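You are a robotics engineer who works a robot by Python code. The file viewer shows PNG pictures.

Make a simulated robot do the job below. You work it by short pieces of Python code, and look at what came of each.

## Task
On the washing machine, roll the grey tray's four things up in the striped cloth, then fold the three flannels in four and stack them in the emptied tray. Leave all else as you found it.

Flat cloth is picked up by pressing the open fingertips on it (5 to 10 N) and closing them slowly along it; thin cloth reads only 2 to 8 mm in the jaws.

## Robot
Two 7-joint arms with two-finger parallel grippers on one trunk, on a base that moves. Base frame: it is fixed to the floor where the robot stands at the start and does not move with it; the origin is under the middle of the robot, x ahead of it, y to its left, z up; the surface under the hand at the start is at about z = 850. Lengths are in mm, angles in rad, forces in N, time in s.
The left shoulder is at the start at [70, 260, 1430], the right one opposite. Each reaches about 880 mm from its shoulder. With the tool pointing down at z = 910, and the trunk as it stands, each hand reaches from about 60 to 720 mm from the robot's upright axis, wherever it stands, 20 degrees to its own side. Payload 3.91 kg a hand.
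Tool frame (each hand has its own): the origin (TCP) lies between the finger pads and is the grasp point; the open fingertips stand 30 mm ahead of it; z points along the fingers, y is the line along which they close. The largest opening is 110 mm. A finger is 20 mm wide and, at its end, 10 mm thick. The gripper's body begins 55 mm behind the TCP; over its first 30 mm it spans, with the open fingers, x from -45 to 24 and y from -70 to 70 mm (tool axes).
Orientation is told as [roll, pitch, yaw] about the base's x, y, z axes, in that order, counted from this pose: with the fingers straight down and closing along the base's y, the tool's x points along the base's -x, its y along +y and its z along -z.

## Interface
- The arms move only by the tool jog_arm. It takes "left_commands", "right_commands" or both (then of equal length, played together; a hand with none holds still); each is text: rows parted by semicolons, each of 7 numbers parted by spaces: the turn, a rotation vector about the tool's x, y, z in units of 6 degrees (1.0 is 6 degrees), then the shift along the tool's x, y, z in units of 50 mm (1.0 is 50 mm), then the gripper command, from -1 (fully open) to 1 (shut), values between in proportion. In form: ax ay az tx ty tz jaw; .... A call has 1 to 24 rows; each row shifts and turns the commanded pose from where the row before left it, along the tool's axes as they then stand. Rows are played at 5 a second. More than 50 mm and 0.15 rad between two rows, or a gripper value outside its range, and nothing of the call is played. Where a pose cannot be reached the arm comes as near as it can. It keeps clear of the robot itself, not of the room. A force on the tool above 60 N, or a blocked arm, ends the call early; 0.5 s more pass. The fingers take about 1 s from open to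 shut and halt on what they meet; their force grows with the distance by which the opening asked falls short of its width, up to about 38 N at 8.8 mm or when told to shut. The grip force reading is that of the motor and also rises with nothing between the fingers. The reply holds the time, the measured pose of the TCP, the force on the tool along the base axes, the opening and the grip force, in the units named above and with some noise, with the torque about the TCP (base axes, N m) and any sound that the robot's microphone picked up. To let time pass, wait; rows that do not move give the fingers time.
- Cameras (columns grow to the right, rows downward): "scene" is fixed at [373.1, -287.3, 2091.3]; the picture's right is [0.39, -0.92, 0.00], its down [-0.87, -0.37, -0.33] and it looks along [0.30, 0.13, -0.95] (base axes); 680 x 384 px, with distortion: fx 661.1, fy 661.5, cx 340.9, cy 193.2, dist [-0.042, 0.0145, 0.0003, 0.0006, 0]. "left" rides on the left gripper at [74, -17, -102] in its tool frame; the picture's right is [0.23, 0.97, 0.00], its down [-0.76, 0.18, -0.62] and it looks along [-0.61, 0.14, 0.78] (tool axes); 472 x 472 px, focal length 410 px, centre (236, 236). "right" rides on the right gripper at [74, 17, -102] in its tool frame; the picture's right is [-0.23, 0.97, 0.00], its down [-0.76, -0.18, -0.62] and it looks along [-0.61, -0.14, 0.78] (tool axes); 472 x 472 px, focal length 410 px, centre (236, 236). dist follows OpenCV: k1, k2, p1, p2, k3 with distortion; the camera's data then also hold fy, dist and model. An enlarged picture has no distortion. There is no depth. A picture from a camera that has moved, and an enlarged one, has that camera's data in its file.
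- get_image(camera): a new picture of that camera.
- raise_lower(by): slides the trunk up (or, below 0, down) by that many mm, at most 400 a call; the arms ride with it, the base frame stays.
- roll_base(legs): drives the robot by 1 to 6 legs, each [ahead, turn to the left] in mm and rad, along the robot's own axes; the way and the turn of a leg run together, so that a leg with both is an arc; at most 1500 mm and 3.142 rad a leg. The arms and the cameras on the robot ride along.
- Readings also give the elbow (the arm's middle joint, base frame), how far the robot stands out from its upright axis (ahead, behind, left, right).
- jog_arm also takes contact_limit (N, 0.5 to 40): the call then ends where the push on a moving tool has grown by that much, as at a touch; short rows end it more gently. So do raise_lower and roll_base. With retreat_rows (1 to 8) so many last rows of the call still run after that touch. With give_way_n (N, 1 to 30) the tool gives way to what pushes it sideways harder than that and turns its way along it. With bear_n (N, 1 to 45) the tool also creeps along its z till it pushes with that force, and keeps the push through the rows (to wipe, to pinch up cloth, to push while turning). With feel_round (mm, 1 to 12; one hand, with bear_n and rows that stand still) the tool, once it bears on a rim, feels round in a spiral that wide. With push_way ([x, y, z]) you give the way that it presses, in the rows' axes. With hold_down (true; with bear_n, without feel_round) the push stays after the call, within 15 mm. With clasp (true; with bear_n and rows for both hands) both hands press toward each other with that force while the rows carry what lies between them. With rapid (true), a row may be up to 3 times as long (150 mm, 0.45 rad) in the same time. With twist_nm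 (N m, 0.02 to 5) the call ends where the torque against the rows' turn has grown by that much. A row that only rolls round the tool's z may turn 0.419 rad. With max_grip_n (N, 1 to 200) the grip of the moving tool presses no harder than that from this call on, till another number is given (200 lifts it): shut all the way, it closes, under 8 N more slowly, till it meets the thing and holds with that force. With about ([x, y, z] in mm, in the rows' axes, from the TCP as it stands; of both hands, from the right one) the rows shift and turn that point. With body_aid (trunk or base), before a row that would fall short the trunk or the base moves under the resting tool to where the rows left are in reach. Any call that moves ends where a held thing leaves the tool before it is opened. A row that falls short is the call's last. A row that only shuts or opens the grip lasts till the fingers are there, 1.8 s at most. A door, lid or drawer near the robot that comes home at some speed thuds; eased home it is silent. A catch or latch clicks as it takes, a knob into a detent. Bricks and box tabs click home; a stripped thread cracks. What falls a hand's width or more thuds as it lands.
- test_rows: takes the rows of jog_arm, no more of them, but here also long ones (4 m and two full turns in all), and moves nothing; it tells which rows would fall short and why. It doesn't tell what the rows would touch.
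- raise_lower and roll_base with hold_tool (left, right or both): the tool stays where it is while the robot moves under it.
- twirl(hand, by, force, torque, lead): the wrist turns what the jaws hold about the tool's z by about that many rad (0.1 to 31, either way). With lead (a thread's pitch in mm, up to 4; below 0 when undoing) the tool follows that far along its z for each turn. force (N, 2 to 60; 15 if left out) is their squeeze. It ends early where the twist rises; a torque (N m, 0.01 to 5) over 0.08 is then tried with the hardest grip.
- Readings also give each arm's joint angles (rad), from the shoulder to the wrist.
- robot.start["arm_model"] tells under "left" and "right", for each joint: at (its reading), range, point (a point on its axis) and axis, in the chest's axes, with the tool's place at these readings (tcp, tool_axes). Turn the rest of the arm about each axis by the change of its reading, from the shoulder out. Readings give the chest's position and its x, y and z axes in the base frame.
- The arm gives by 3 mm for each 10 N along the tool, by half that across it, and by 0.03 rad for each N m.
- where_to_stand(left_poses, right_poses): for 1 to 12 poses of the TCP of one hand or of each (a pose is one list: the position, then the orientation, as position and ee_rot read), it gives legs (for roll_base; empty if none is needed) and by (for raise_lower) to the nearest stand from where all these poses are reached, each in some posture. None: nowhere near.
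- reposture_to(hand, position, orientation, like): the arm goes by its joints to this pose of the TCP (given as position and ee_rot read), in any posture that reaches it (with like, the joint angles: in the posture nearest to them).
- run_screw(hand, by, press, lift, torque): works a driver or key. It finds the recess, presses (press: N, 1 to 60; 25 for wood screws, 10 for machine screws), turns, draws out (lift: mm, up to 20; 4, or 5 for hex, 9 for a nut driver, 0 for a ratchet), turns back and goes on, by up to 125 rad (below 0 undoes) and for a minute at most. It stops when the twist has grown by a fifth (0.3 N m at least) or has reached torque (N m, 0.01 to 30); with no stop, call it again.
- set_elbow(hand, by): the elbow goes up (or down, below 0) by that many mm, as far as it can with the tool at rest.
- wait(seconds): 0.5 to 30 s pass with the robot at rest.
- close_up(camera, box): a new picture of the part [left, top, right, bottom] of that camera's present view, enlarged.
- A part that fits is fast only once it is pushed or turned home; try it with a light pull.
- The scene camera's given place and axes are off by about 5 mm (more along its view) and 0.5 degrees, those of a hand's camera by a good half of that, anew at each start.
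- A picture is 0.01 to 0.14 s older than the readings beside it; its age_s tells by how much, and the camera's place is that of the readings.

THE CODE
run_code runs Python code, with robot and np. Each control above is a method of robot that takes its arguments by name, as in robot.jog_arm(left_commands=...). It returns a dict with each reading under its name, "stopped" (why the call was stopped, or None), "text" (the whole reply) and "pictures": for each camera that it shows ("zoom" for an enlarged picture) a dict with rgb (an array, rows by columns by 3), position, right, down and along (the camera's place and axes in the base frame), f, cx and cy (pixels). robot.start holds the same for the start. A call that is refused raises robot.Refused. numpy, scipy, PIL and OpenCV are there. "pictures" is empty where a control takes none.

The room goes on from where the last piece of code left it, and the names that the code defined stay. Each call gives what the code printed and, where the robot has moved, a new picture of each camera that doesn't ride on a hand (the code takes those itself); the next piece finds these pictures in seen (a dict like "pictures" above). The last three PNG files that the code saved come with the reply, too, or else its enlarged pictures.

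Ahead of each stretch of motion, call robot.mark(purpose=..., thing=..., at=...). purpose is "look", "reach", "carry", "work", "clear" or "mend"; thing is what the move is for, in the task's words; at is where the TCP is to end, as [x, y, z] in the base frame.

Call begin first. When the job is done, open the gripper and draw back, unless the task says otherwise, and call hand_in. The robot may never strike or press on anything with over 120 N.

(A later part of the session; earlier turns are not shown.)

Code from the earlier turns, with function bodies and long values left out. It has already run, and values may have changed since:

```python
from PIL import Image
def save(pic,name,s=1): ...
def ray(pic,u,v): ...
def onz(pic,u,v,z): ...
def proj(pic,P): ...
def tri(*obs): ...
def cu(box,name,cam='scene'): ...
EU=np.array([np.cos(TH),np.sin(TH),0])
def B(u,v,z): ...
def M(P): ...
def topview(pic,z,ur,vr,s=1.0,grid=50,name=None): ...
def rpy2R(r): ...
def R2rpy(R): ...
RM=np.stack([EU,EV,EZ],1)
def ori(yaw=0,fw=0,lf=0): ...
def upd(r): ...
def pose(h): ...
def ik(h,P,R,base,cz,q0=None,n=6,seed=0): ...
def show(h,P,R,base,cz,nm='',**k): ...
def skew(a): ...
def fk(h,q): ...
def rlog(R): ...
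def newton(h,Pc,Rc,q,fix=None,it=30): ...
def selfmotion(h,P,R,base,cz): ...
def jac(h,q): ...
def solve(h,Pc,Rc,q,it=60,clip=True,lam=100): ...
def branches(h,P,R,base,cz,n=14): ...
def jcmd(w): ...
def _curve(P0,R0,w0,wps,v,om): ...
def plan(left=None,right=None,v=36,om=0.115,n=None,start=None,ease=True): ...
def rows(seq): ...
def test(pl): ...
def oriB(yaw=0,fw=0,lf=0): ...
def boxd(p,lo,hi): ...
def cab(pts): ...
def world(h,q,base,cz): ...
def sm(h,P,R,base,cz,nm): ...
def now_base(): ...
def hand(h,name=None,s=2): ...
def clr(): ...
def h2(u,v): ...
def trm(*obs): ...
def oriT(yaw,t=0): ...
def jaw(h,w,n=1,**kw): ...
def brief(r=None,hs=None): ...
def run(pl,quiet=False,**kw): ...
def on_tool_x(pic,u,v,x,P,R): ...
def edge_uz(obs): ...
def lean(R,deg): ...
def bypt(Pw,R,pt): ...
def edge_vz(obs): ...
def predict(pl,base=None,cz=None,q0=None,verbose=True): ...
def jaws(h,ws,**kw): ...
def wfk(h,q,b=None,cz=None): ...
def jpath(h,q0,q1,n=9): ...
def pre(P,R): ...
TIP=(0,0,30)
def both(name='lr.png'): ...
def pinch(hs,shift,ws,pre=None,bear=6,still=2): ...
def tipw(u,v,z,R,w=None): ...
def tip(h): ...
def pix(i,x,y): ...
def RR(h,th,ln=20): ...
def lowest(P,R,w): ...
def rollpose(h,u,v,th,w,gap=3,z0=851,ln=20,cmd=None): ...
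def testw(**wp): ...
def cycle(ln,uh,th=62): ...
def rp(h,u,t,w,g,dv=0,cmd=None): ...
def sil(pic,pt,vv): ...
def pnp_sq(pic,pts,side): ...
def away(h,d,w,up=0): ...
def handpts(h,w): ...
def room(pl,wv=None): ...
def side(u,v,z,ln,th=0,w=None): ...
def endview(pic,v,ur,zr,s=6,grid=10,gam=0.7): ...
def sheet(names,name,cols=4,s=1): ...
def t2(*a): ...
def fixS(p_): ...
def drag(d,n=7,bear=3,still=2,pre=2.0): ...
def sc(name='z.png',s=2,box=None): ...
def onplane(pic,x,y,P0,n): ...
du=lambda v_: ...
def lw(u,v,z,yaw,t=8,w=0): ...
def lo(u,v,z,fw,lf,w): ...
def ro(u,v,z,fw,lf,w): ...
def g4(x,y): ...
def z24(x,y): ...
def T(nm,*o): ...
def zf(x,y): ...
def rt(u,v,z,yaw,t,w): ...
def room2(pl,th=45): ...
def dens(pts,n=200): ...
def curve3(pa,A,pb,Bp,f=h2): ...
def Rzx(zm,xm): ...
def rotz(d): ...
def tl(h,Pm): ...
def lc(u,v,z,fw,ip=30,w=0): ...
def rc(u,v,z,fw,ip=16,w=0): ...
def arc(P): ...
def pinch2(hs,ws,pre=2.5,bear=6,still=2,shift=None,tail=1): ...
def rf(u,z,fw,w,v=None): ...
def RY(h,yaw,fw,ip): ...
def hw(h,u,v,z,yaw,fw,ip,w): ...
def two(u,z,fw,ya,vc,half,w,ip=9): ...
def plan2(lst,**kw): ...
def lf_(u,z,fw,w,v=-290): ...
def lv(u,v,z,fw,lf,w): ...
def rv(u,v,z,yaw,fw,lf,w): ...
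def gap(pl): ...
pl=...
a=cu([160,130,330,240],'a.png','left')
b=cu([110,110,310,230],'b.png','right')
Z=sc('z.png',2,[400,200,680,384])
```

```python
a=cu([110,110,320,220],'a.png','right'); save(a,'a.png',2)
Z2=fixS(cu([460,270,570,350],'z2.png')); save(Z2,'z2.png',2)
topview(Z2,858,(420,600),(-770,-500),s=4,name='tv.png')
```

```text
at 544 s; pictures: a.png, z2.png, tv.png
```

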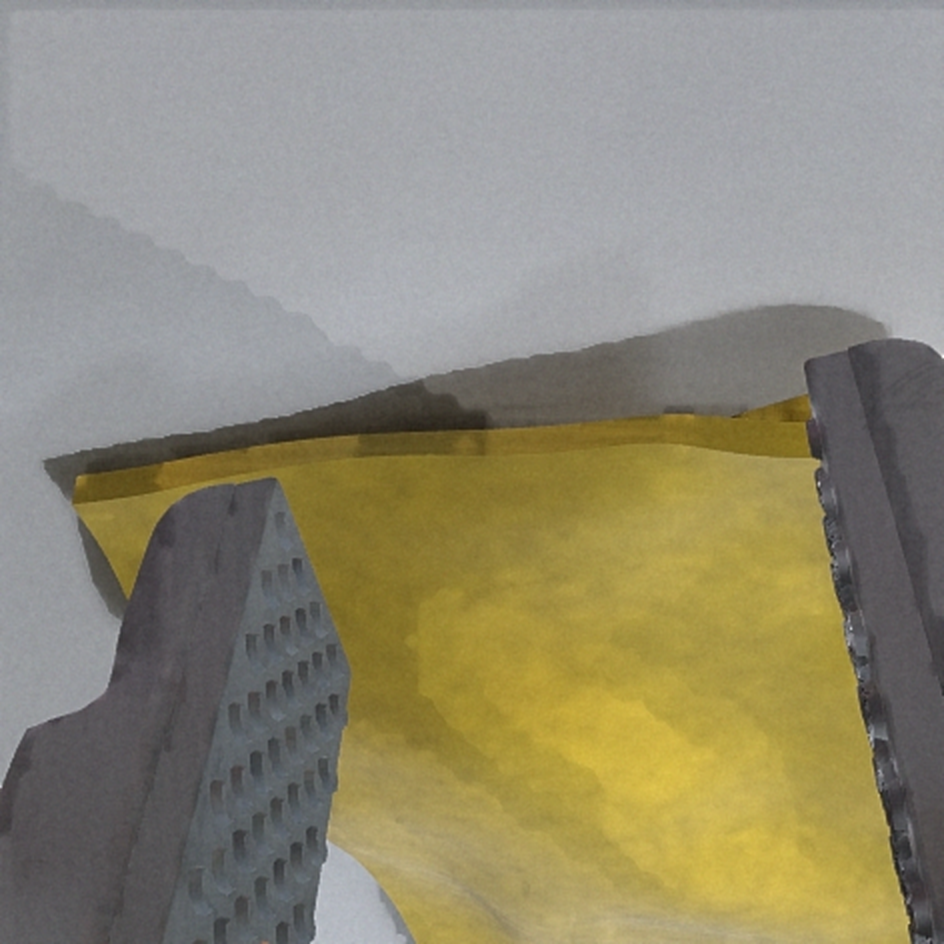

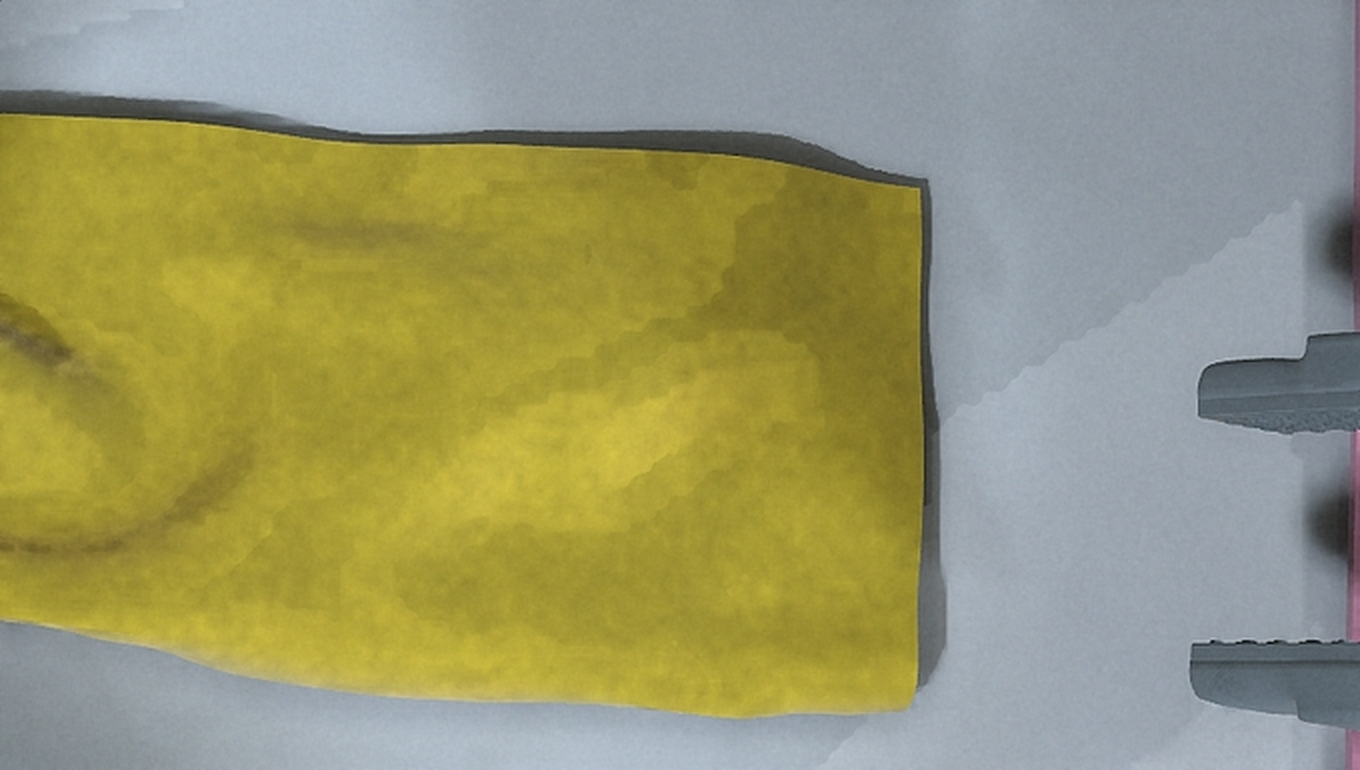

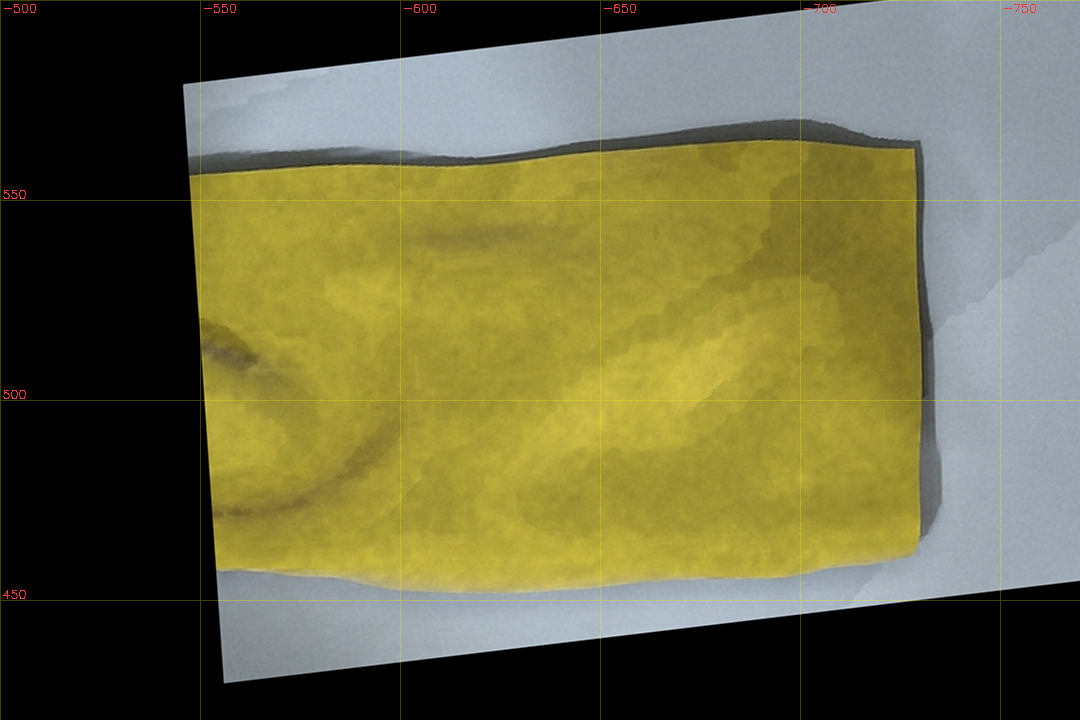

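```python
print(TIP)
pl=plan(left=[rv(497,-560,915,-122,2,-13,44), rv(503,-650,915,-160,0,-2,48), lv(505,-700,900,0,4,50)],
        right=[ro(500,-800,903,2,30,40), ro(508,-825,895,0,39,44), ro(512,-845,888,0,44,46)])
gap(pl); predict(pl); test(pl)
for h in pl:
    P,R_,w=pl[h][-1]
    print(h,{nm:np.round(((P+X@R_.T)@RM)[:,2].min()) for nm,X in handpts(h,w).items()})
```

```text
(0, 0, 30)
gap [278, 269, 252, 234, 217, 201, 185, 171, 157, 145, 133, 124, 115, 107, 101, 97, 96]
pred left min cab 196 at 10 max err 0.1 [1.87, -0.16, -2.1, 1.47, -1.1, 0.36, 0.04] [ 420.7 -516.3 1294.2]
pred right min cab 223 at 0 max err 0.3 [1.52, 0.82, -1.84, 1.79, -0.63, 0.33, 1.04] [  342.4 -1207.5  1176.9]
TEST (16 rows): every row is in reach
left {'finger': np.float64(898.0), 'body': np.float64(980.0), 'cam': np.float64(1020.0), 'wrist': np.float64(1046.0)}
right {'finger': np.float64(883.0), 'body': np.float64(932.0), 'cam': np.float64(910.0), 'wrist': np.float64(963.0)}
at 544 s; pictures: scene
```

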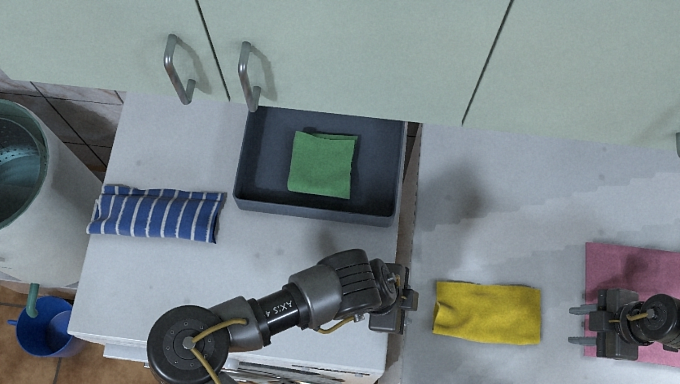

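```python
robot.mark(purpose='reach',thing='yellow flannel',at=pl['left'][-1][0].tolist())
run(pl)
L=hand('left','L.png'); R=hand('right','R.png')
print(M(R['position']),M(L['position']))
```

```text
t=547.5 stopped=None
 l uvz [ 505.6 -701.8  928.4] z^ [-0.0, 0.07, -1.0] yaw -180 w 49.1 gf 0.1 F [-0.6 -0.6  0. ] elbow [ 421.1 -514.9 1289. ] q [1.86, -0.16, -2.08, 1.45, -1.12, 0.36, 0.03]
 r uvz [ 511.2 -865.7  910. ] z^ [0.0, 0.69, -0.72] yaw 90 w 46.4 gf 0.1 F [-0.1  0.1 -0.1] elbow [  340.8 -1207.   1175. ] q [1.52, 0.83, -1.82, 1.8, -0.66, 0.33, 1.04]
 base [186.7, -665.2, 0.283] chest z 1197 cab {'left': 211, 'right': 262}
[ 494.  -990.1  933.9] [ 579.1 -692.2 1031.4]
at 547 s; pictures: scene, L.png, R.png
```

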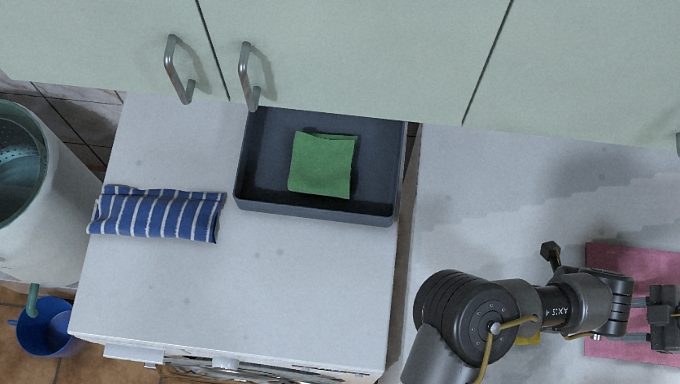

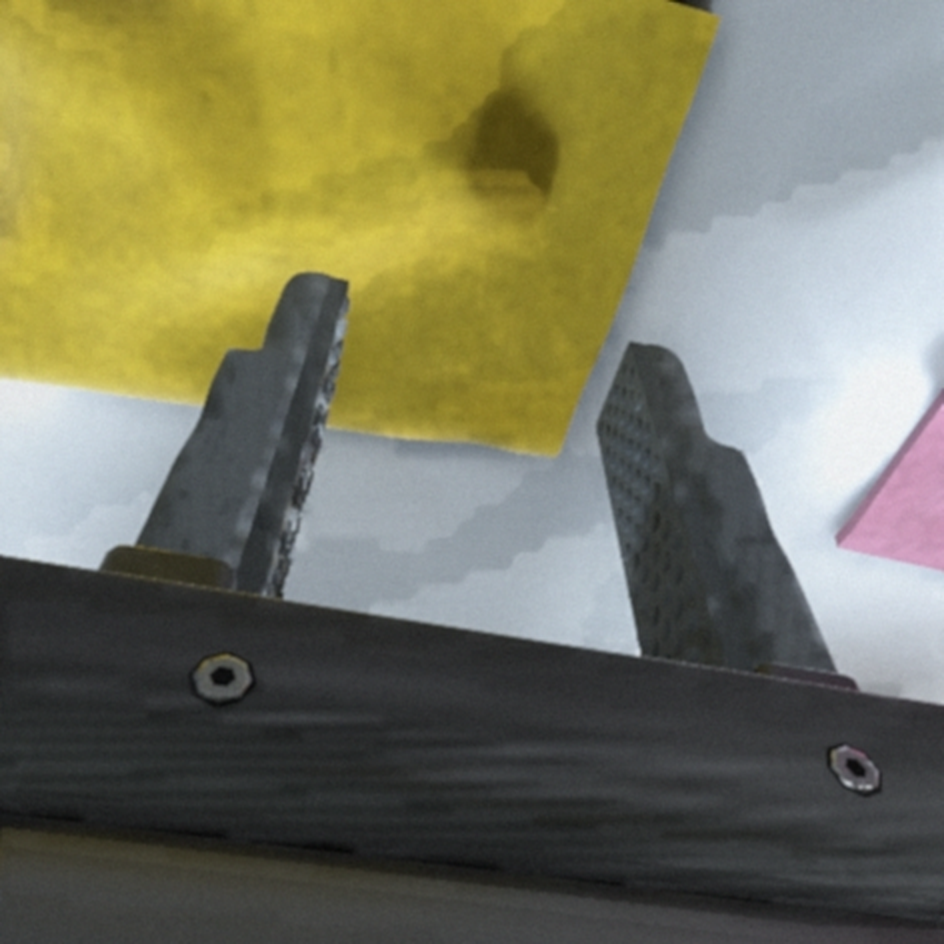

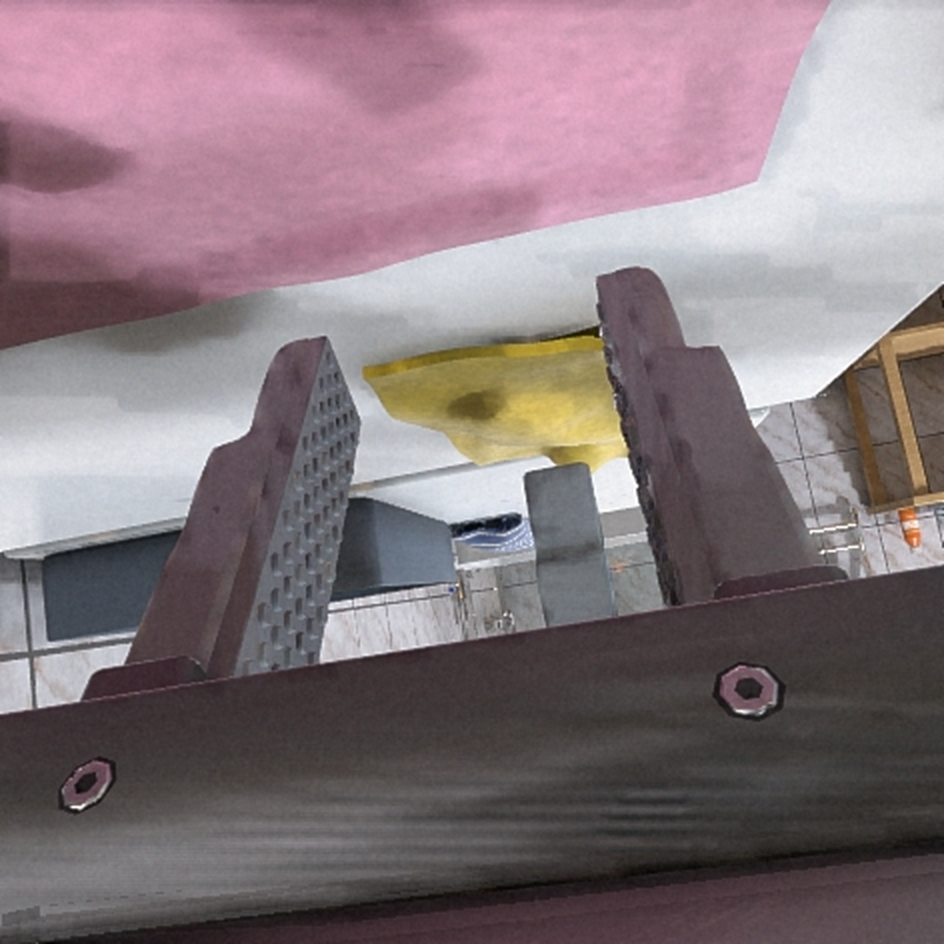

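```python
a=cu([172,130,322,280],'a.png','right'); im=np.asarray(a['rgb']).astype(float); im=255*(im/255)**0.7
Image.fromarray(im[::-1,::-1].astype(np.uint8)).resize((1180,1180),Image.LANCZOS).save('a.png')
b=cu([235,145,315,195],'b.png','right'); im=np.asarray(b['rgb']).astype(float); im=255*(im/255)**0.6
Image.fromarray(im[::-1,::-1].astype(np.uint8)).resize((944,944),Image.LANCZOS).save('b.png'); print(b['rgb'].shape)
```

```text
(472, 472, 3)
at 547 s; pictures: a.png, b.png
```

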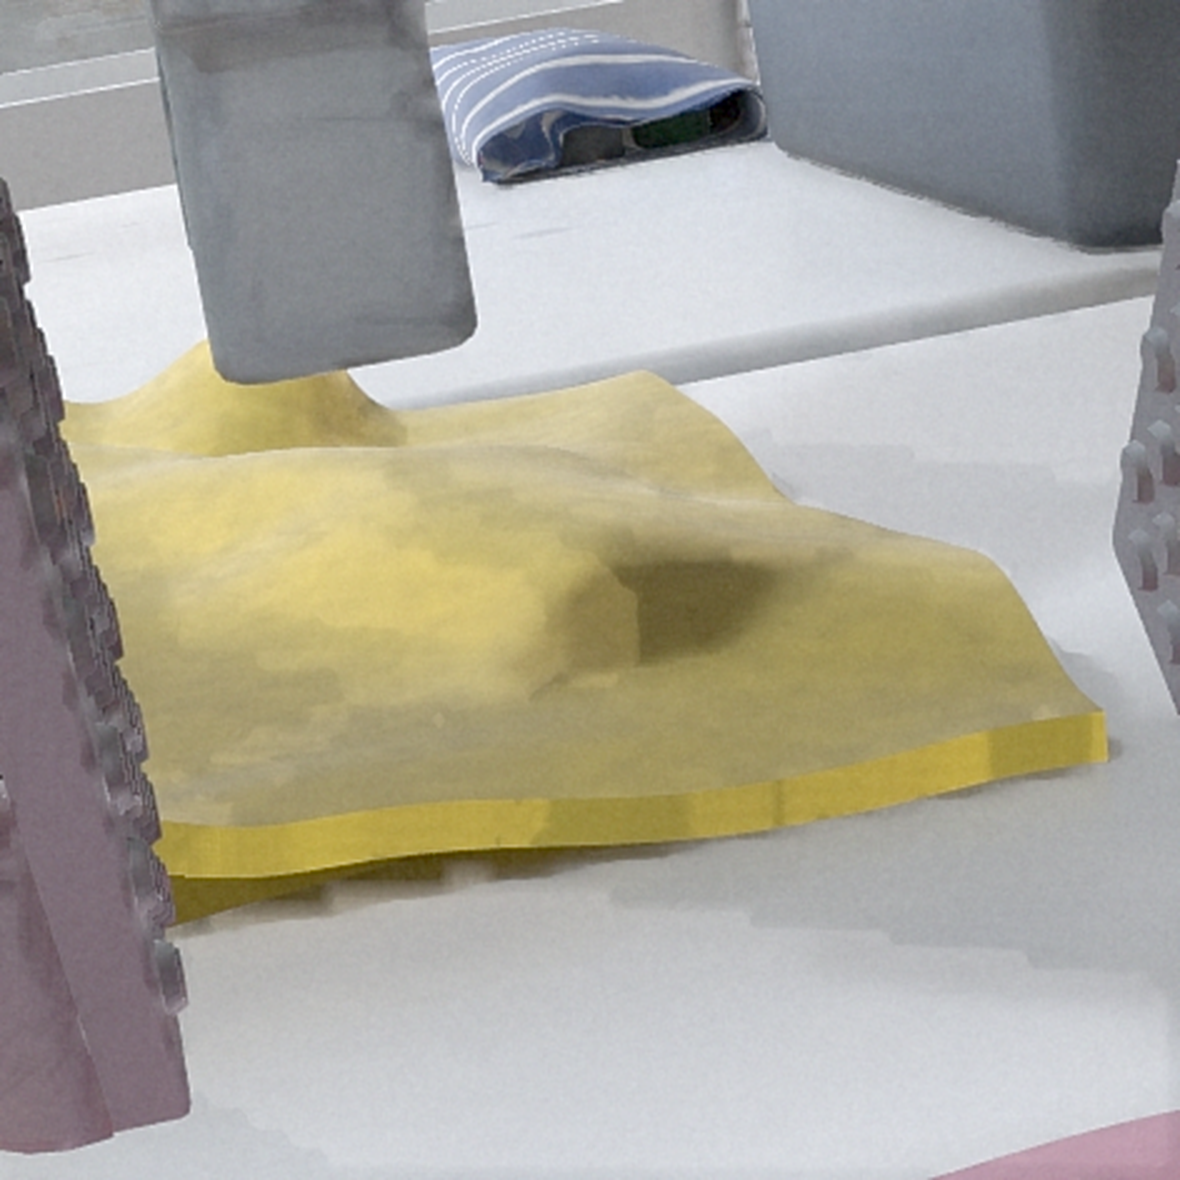

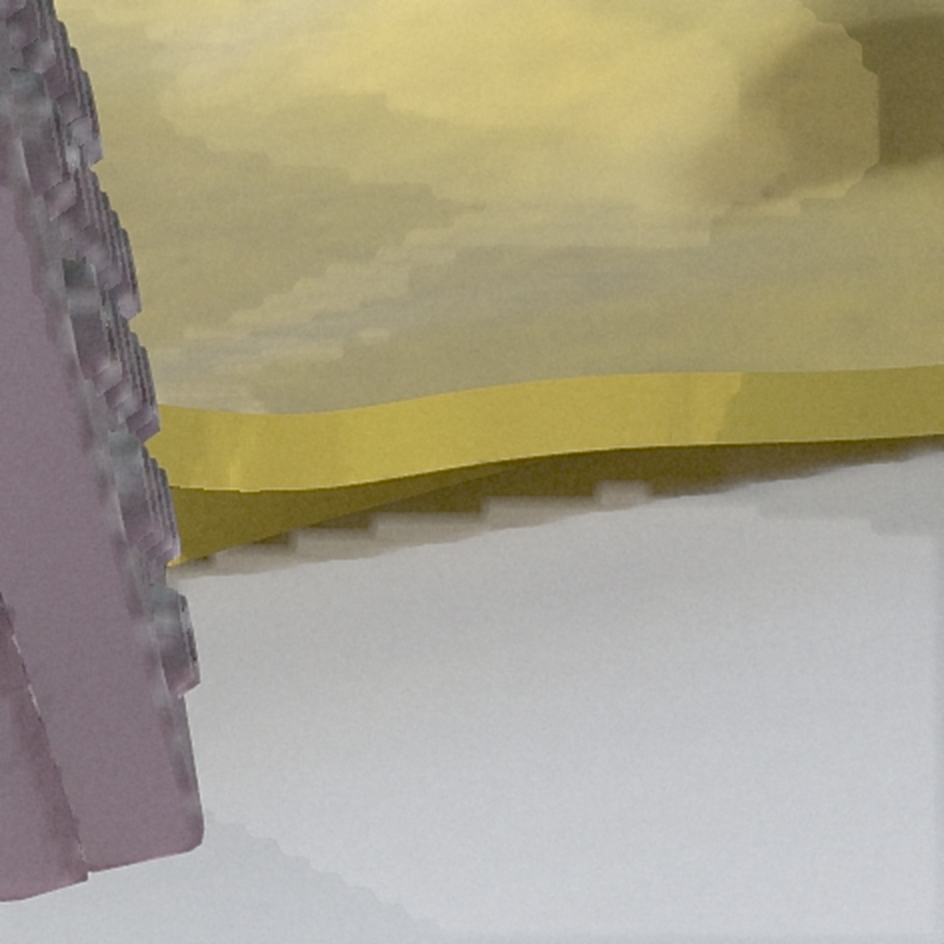

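```python
pl=plan(left=[rv(497,-640,908,-152,2,-1,46), rv(482,-575,903,-112,5,-6,40), hw('left',470,-552,882,0,7,9,35)],
        right=[ro(503,-810,897,2,34,43), ro(485,-745,898,5,18,39), hw('right',470,-709,882,0,7,9,35)],om=0.125)
gap(pl); q_=predict(pl); test(pl)
st={h:pl[h][-1] for h in pl}
vc=-630.5; hf=78.5
plB=plan(left=[hw('left',u,vc+hf,z,0,f,9,0) for u,z,f in [(462,900,5),(425,965,0),(425,950,-3),(470,925,-12),(510,895,-21),(540,871,-28)]],
         right=[hw('right',u,vc-hf,z,0,f,9,0) for u,z,f in [(462,900,5),(425,965,0),(425,950,-3),(470,925,-12),(510,895,-21),(540,871,-28)]],start=st)
predict(plB,q0=q_); gap(plB); room2(plB,90)
```

```text
gap [95, 96, 97, 98, 98, 98, 98, 97, 97, 97, 96, 96, 96, 96, 95, 95]
pred left min cab 206 at 3 max err 0.3 [1.73, 0.47, -1.92, 2.06, -1.11, -0.12, 1.55] [ 410.6 -284.3 1244.2]
pred right min cab 220 at 15 max err 0.2 [1.73, 0.15, -1.89, 1.88, -1.11, -0.09, 1.71] [ 439.1 -977.4 1246.2]
TEST (15 rows): every row is in reach
pred left min cab 163 at 7 max err 0.3 [1.68, 0.06, -2.27, 0.93, -1.28, 0.96, 0.85] [ 442.5 -433.1 1218.5]
pred right min cab 167 at 7 max err 0.3 [1.64, -0.24, -2.4, 0.69, -1.18, 1.18, 1.0] [ 426.2 -838.8 1201.2]
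gap [95, 95, 95, 95, 95, 95, 95, 95, 95, 95]
cupboard left {}
cupboard right {}
at 547 s; pictures: scene
```

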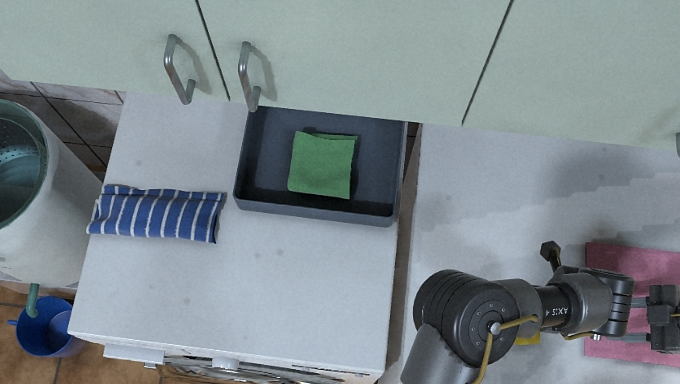

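```python
robot.mark(purpose='mend',thing='yellow flannel',at=pl['right'][-1][0].tolist())
run(pl)
L,R=both('lr.png'); print(tip('left'),tip('right'))
```

```text
t=551.0 stopped=None
 l uvz [ 466.2 -547.3  911.4] z^ [0.12, -0.16, -0.98] yaw -90 w 36.3 gf 0.0 F [-0.2 -0.9  0. ] elbow [ 410.8 -284.9 1249. ] q [1.75, 0.46, -1.94, 2.06, -1.08, -0.11, 1.55]
 r uvz [ 466.5 -713.6  911.5] z^ [0.12, 0.16, -0.98] yaw 90 w 36.3 gf 0.1 F [ 0.   0.1 -0.1] elbow [ 438.8 -977.2 1248. ] q [1.74, 0.16, -1.89, 1.9, -1.1, -0.08, 1.71]
 base [186.7, -665.2, 0.283] chest z 1195 cab {'left': 231, 'right': 220}
[ 469.9 -552.1  882. ] [ 470.2 -708.9  882.1]
at 551 s; pictures: scene, lr.png
```

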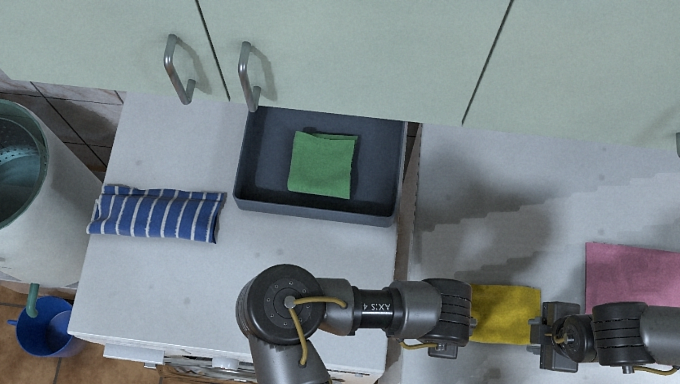

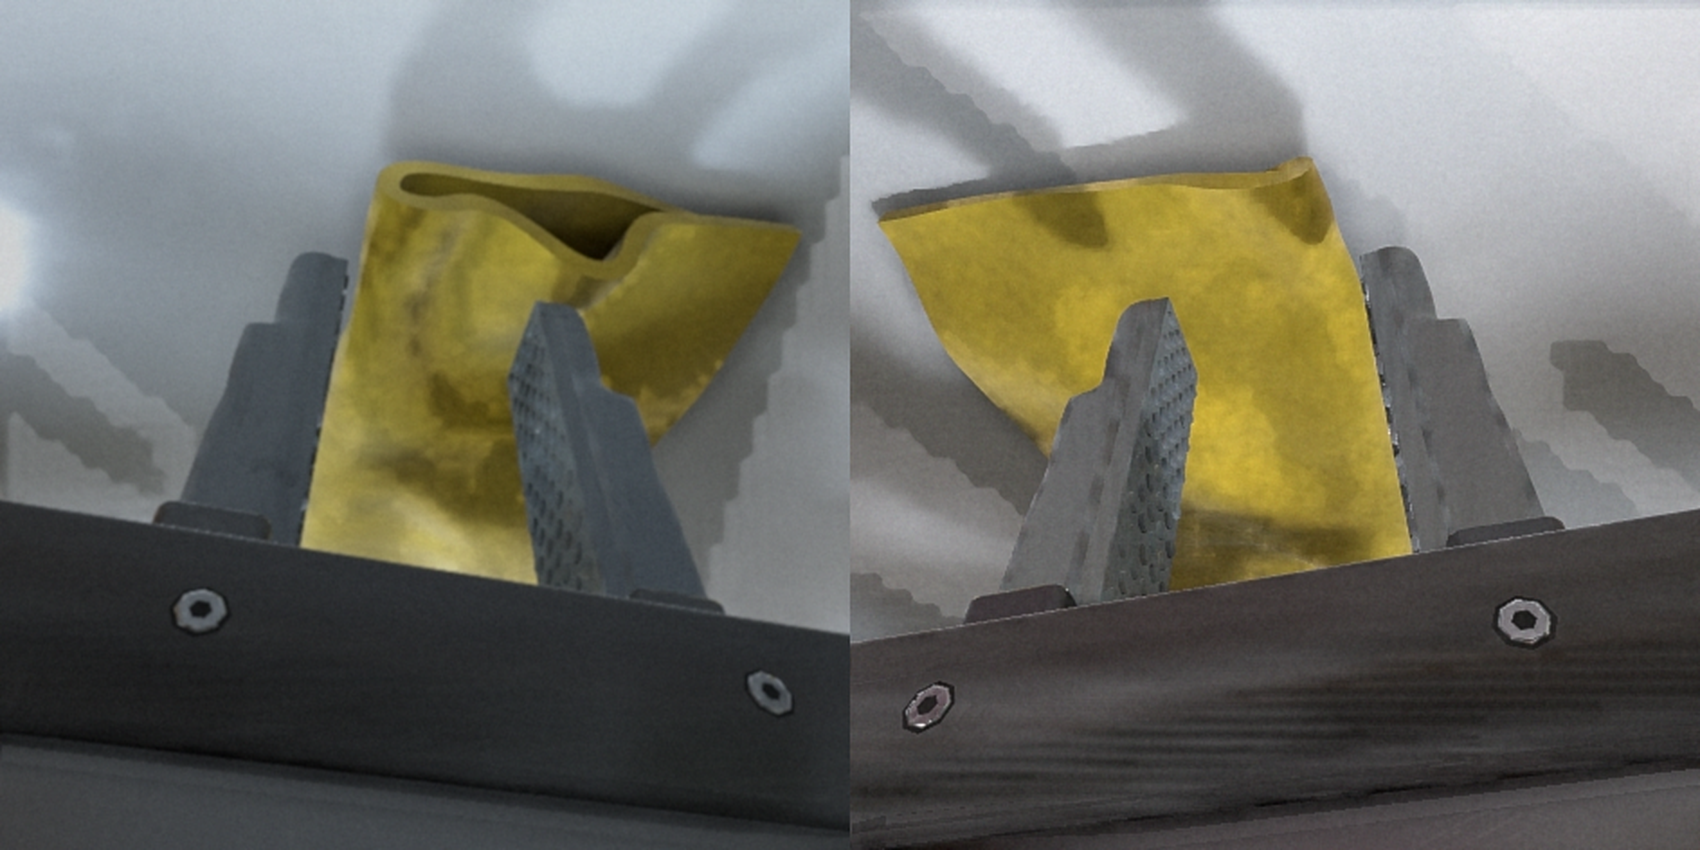

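```python
for p_,i,pts in [(L,0,[(376,190),(368,230),(358,280),(345,340)]),(R,1,[(1312,160),(1330,195),(1345,240),(1358,275)])]:
    print([np.round(M(onz(p_,*pix(i,x,y),857)),1).tolist() for x,y in pts])
```

```text
[[458.6, -541.9, 857.0], [458.5, -552.0, 857.0], [458.5, -566.0, 857.0], [458.2, -585.3, 857.0]]
[[460.7, -726.7, 857.0], [458.4, -718.1, 857.0], [457.1, -706.3, 857.0], [455.6, -696.2, 857.0]]
at 551 s; pictures: none, as the robot has not moved
```

```python
pl=plan(left=[hw('left',471.5,-552,860,0,7,9,35)],right=[hw('right',469.5,-709,860,0,7,9,35)],v=14)
robot.mark(purpose='mend',thing='yellow flannel',at=pl['right'][-1][0].tolist())
run(pl,quiet=True)
pinch2(['left','right'],[29,23,17,11,2],pre=4.0,bear=5,shift={'left':12*EU,'right':12*EU})
L,R=both('lr.png'); print(tip('left'),tip('right'))
```

```text
t=554.6 stopped=None
 l uvz [ 479.1 -548.4  885.8] z^ [0.12, -0.15, -0.98] yaw -90 w 7.4 gf 27.4 F [-1.4 -1.1  4.7] elbow [ 415.2 -291.4 1228. ] q [1.7, 0.44, -1.95, 1.98, -1.06, -0.14, 1.49]
 r uvz [ 476.6 -713.1  885.1] z^ [0.12, 0.16, -0.98] yaw 90 w 4.7 gf 38.4 F [-1.   0.2  4.9] elbow [ 441.4 -975.9 1226. ] q [1.68, 0.15, -1.92, 1.83, -1.07, -0.12, 1.64]
 base [186.7, -665.2, 0.283] chest z 1195 cab {'left': 238, 'right': 228}
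[ 482.8 -553.   856.4] [ 480.3 -708.2  855.7]
at 555 s; pictures: scene, lr.png
```

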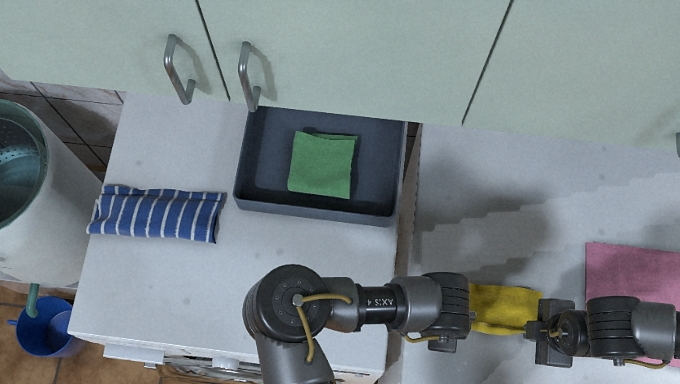

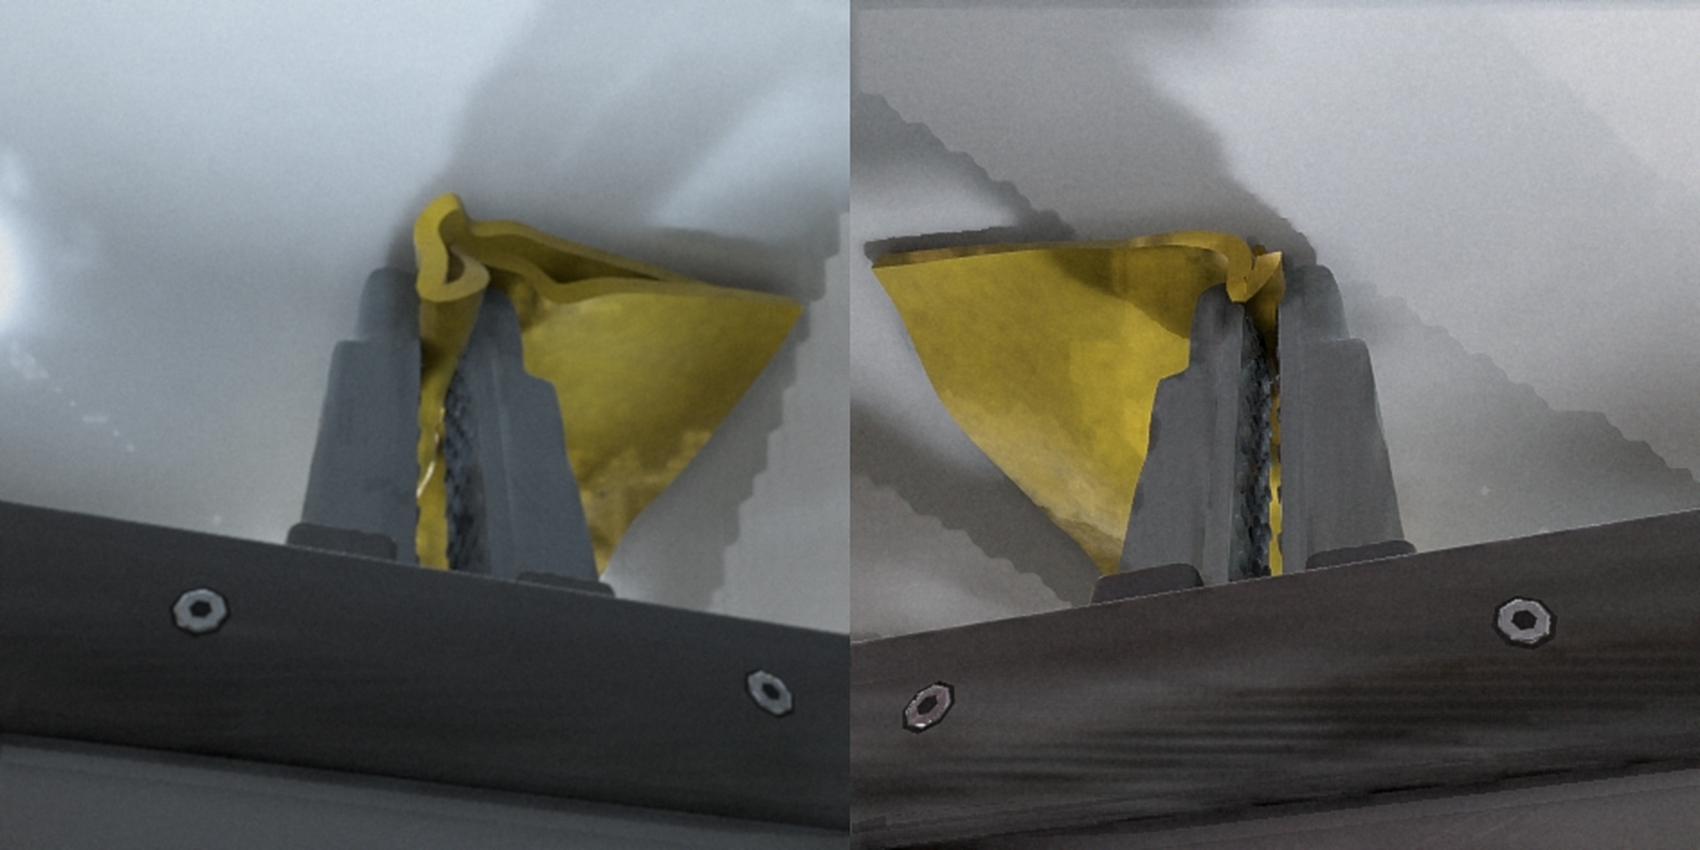

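```python
def two2(u,z,f,w=0,dl=1.2): return hw('left',u+dl,-553,z,0,f,9,w),hw('right',u-dl,-708.2,z,0,f,9,w)
pl=plan2([two2(478,895,6),two2(460,945,3),two2(428,968,0)],v=20)
predict(pl); test(pl)
robot.mark(purpose='mend',thing='yellow flannel',at=pl['right'][-1][0].tolist())
run(pl)
L,R=both('lr.png'); Z=sc('z.png',2,[420,260,580,384]); print(tip('left'),tip('right'))
```

```text
pred left min cab 225 at 5 max err 0.1 [1.92, 0.5, -1.82, 2.17, -1.17, 0.19, 1.69] [ 391.9 -276.9 1307.9]
pred right min cab 200 at 6 max err 0.1 [1.88, 0.18, -1.75, 1.99, -1.18, 0.19, 1.84] [ 425.2 -987.8 1304.6]
TEST (9 rows): every row is in reach
t=556.9 stopped=None
 l uvz [ 430.1 -547.5  996.4] z^ [0.0, -0.16, -0.99] yaw -90 w 7.0 gf 24.4 F [ 0.1 -1.2 -0.1] elbow [ 392.7 -275.5 1307. ] q [1.91, 0.49, -1.82, 2.16, -1.17, 0.18, 1.68]
 r uvz [ 428.5 -712.9  995.3] z^ [-0.0, 0.15, -0.99] yaw 90 w 4.7 gf 38.0 F [ 0.2  0.5 -0.1] elbow [ 426.8 -986.2 1304. ] q [1.87, 0.18, -1.75, 1.99, -1.18, 0.18, 1.84]
 base [186.7, -665.2, 0.283] chest z 1198 cab {'left': 226, 'right': 204}
[ 430.2 -552.3  966.8] [ 428.5 -708.3  965.6]
at 558 s; pictures: scene, lr.png, z.png
```

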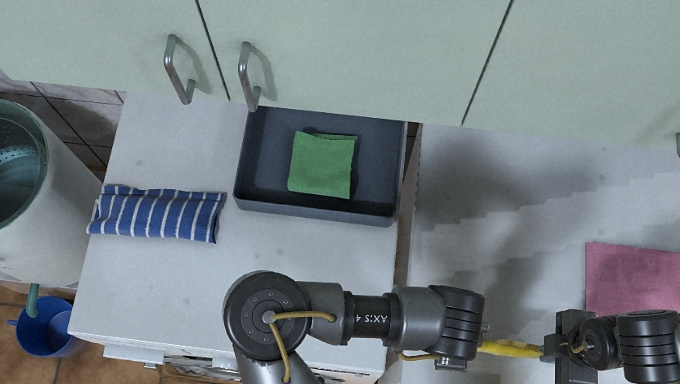

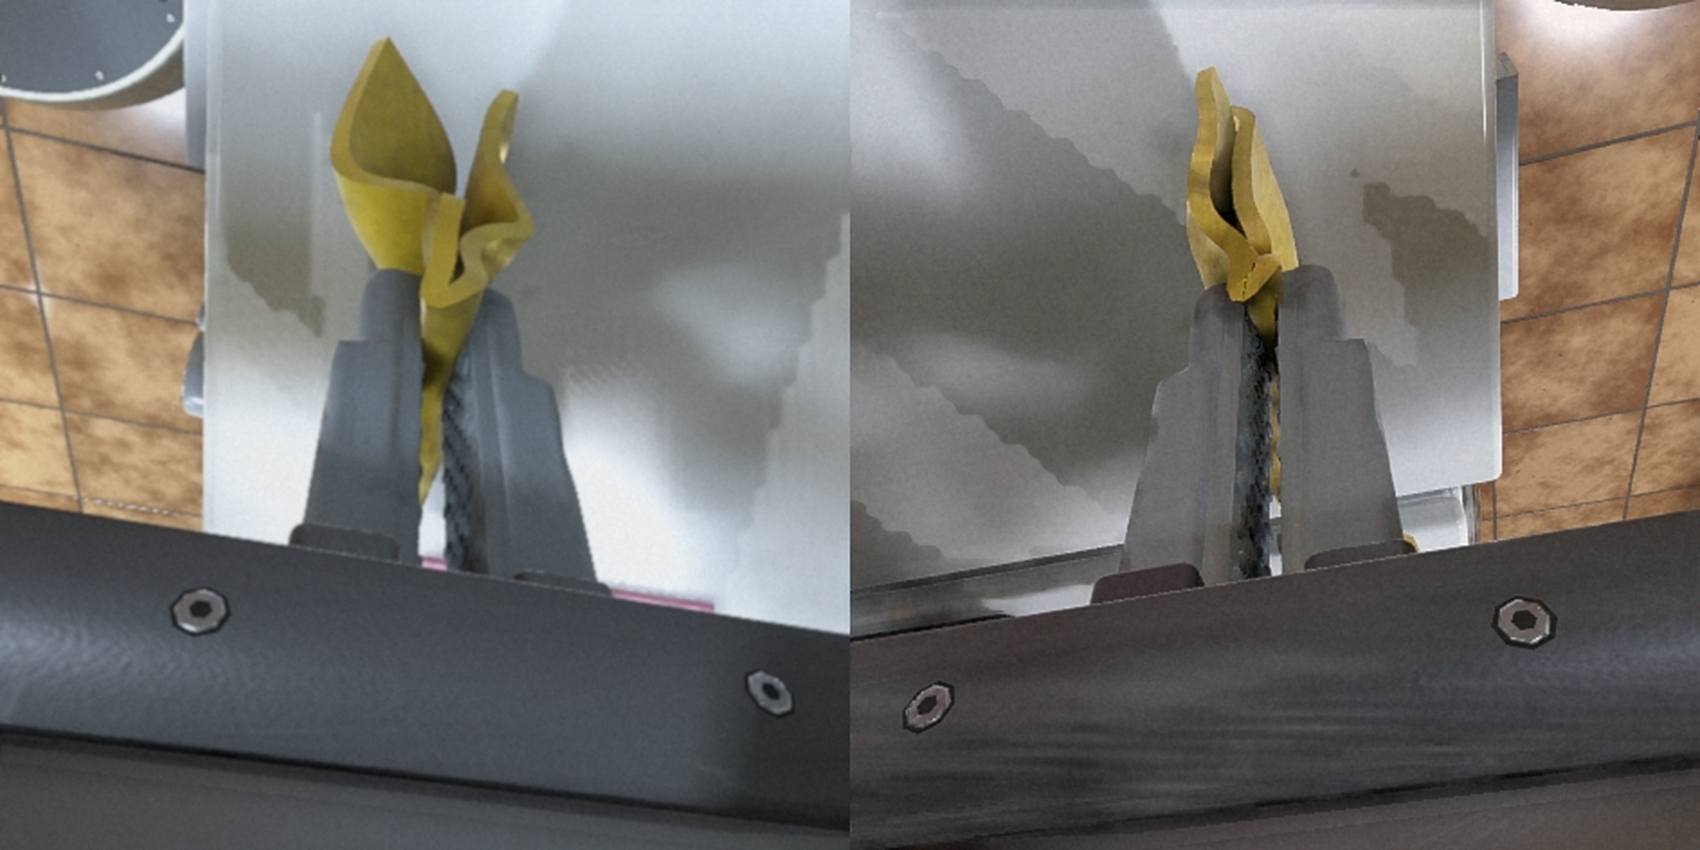

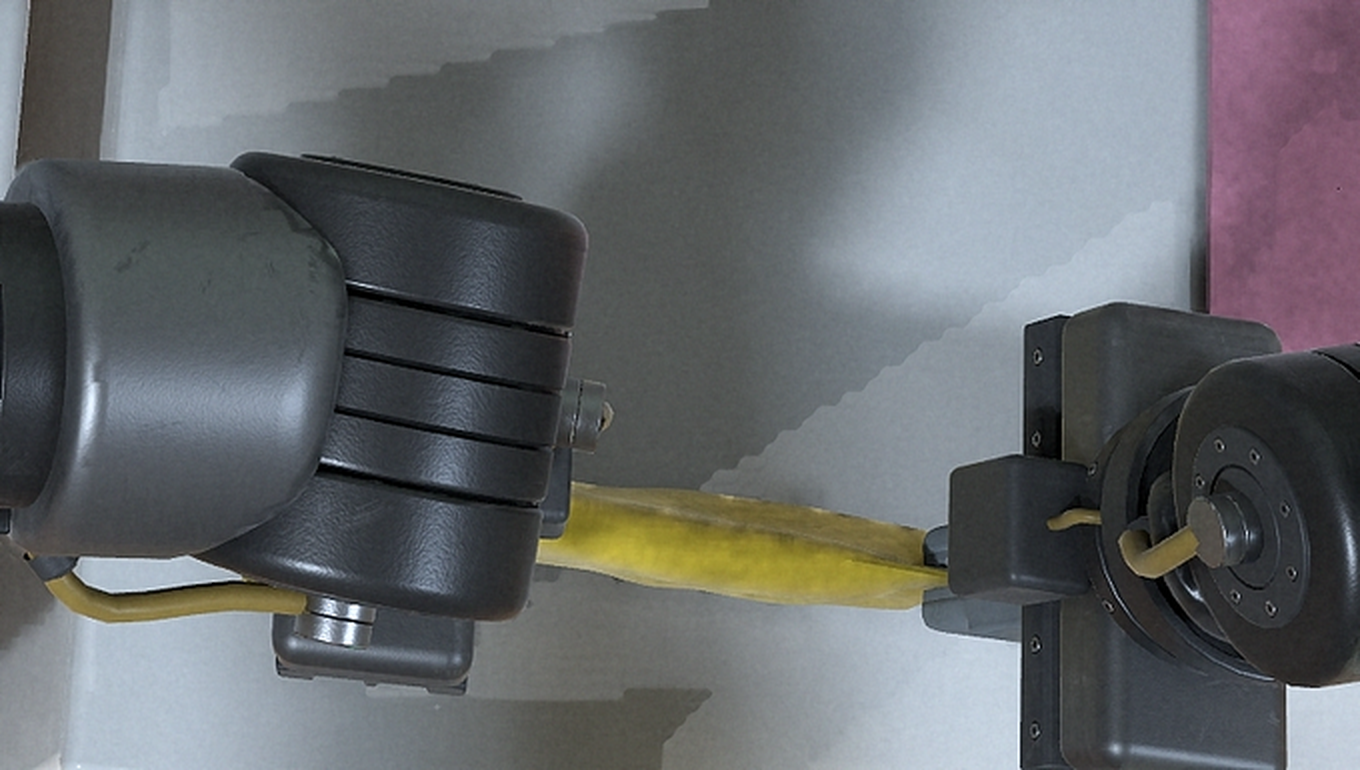

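```python
a=cu([170,10,310,180],'a.png','left'); save(a,'a.png',2.2)
b=cu([160,25,280,180],'b.png','right'); save(b,'b.png',2.2)
print(M(L['position']),M(R['position']))
for nm,p_,i,x,y in [('L near',L,0,385,40),('L far',L,0,508,93),('L top',L,0,440,302),('R far',R,1,1205,70),('R near',R,1,1240,108),('R top',R,1,1240,298)]:
    zs=(860,870,880,890,900) if 'top' not in nm else (965,975,985)
    print(nm,[np.round(M(onz(p_,*pix(i,x,y),z))).tolist() for z in zs])
```

```text
[ 412.5 -459.  1085.7] [ 411.5 -801.5 1086. ]
L near [[412.0, -543.0, 860.0], [412.0, -540.0, 870.0], [412.0, -536.0, 880.0], [412.0, -532.0, 890.0], [412.0, -528.0, 900.0]]
L far [[451.0, -549.0, 860.0], [449.0, -545.0, 870.0], [448.0, -541.0, 880.0], [446.0, -537.0, 890.0], [444.0, -533.0, 900.0]]
L top [[432.0, -551.0, 965.0], [431.0, -544.0, 975.0], [429.0, -536.0, 985.0]]
R far [[444.0, -719.0, 860.0], [443.0, -723.0, 870.0], [441.0, -726.0, 880.0], [440.0, -730.0, 890.0], [438.0, -734.0, 900.0]]
R near [[437.0, -706.0, 860.0], [436.0, -710.0, 870.0], [435.0, -714.0, 880.0], [434.0, -718.0, 890.0], [432.0, -723.0, 900.0]]
R top [[435.0, -713.0, 965.0], [433.0, -720.0, 975.0], [431.0, -728.0, 985.0]]
at 558 s; pictures: a.png, b.png
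```

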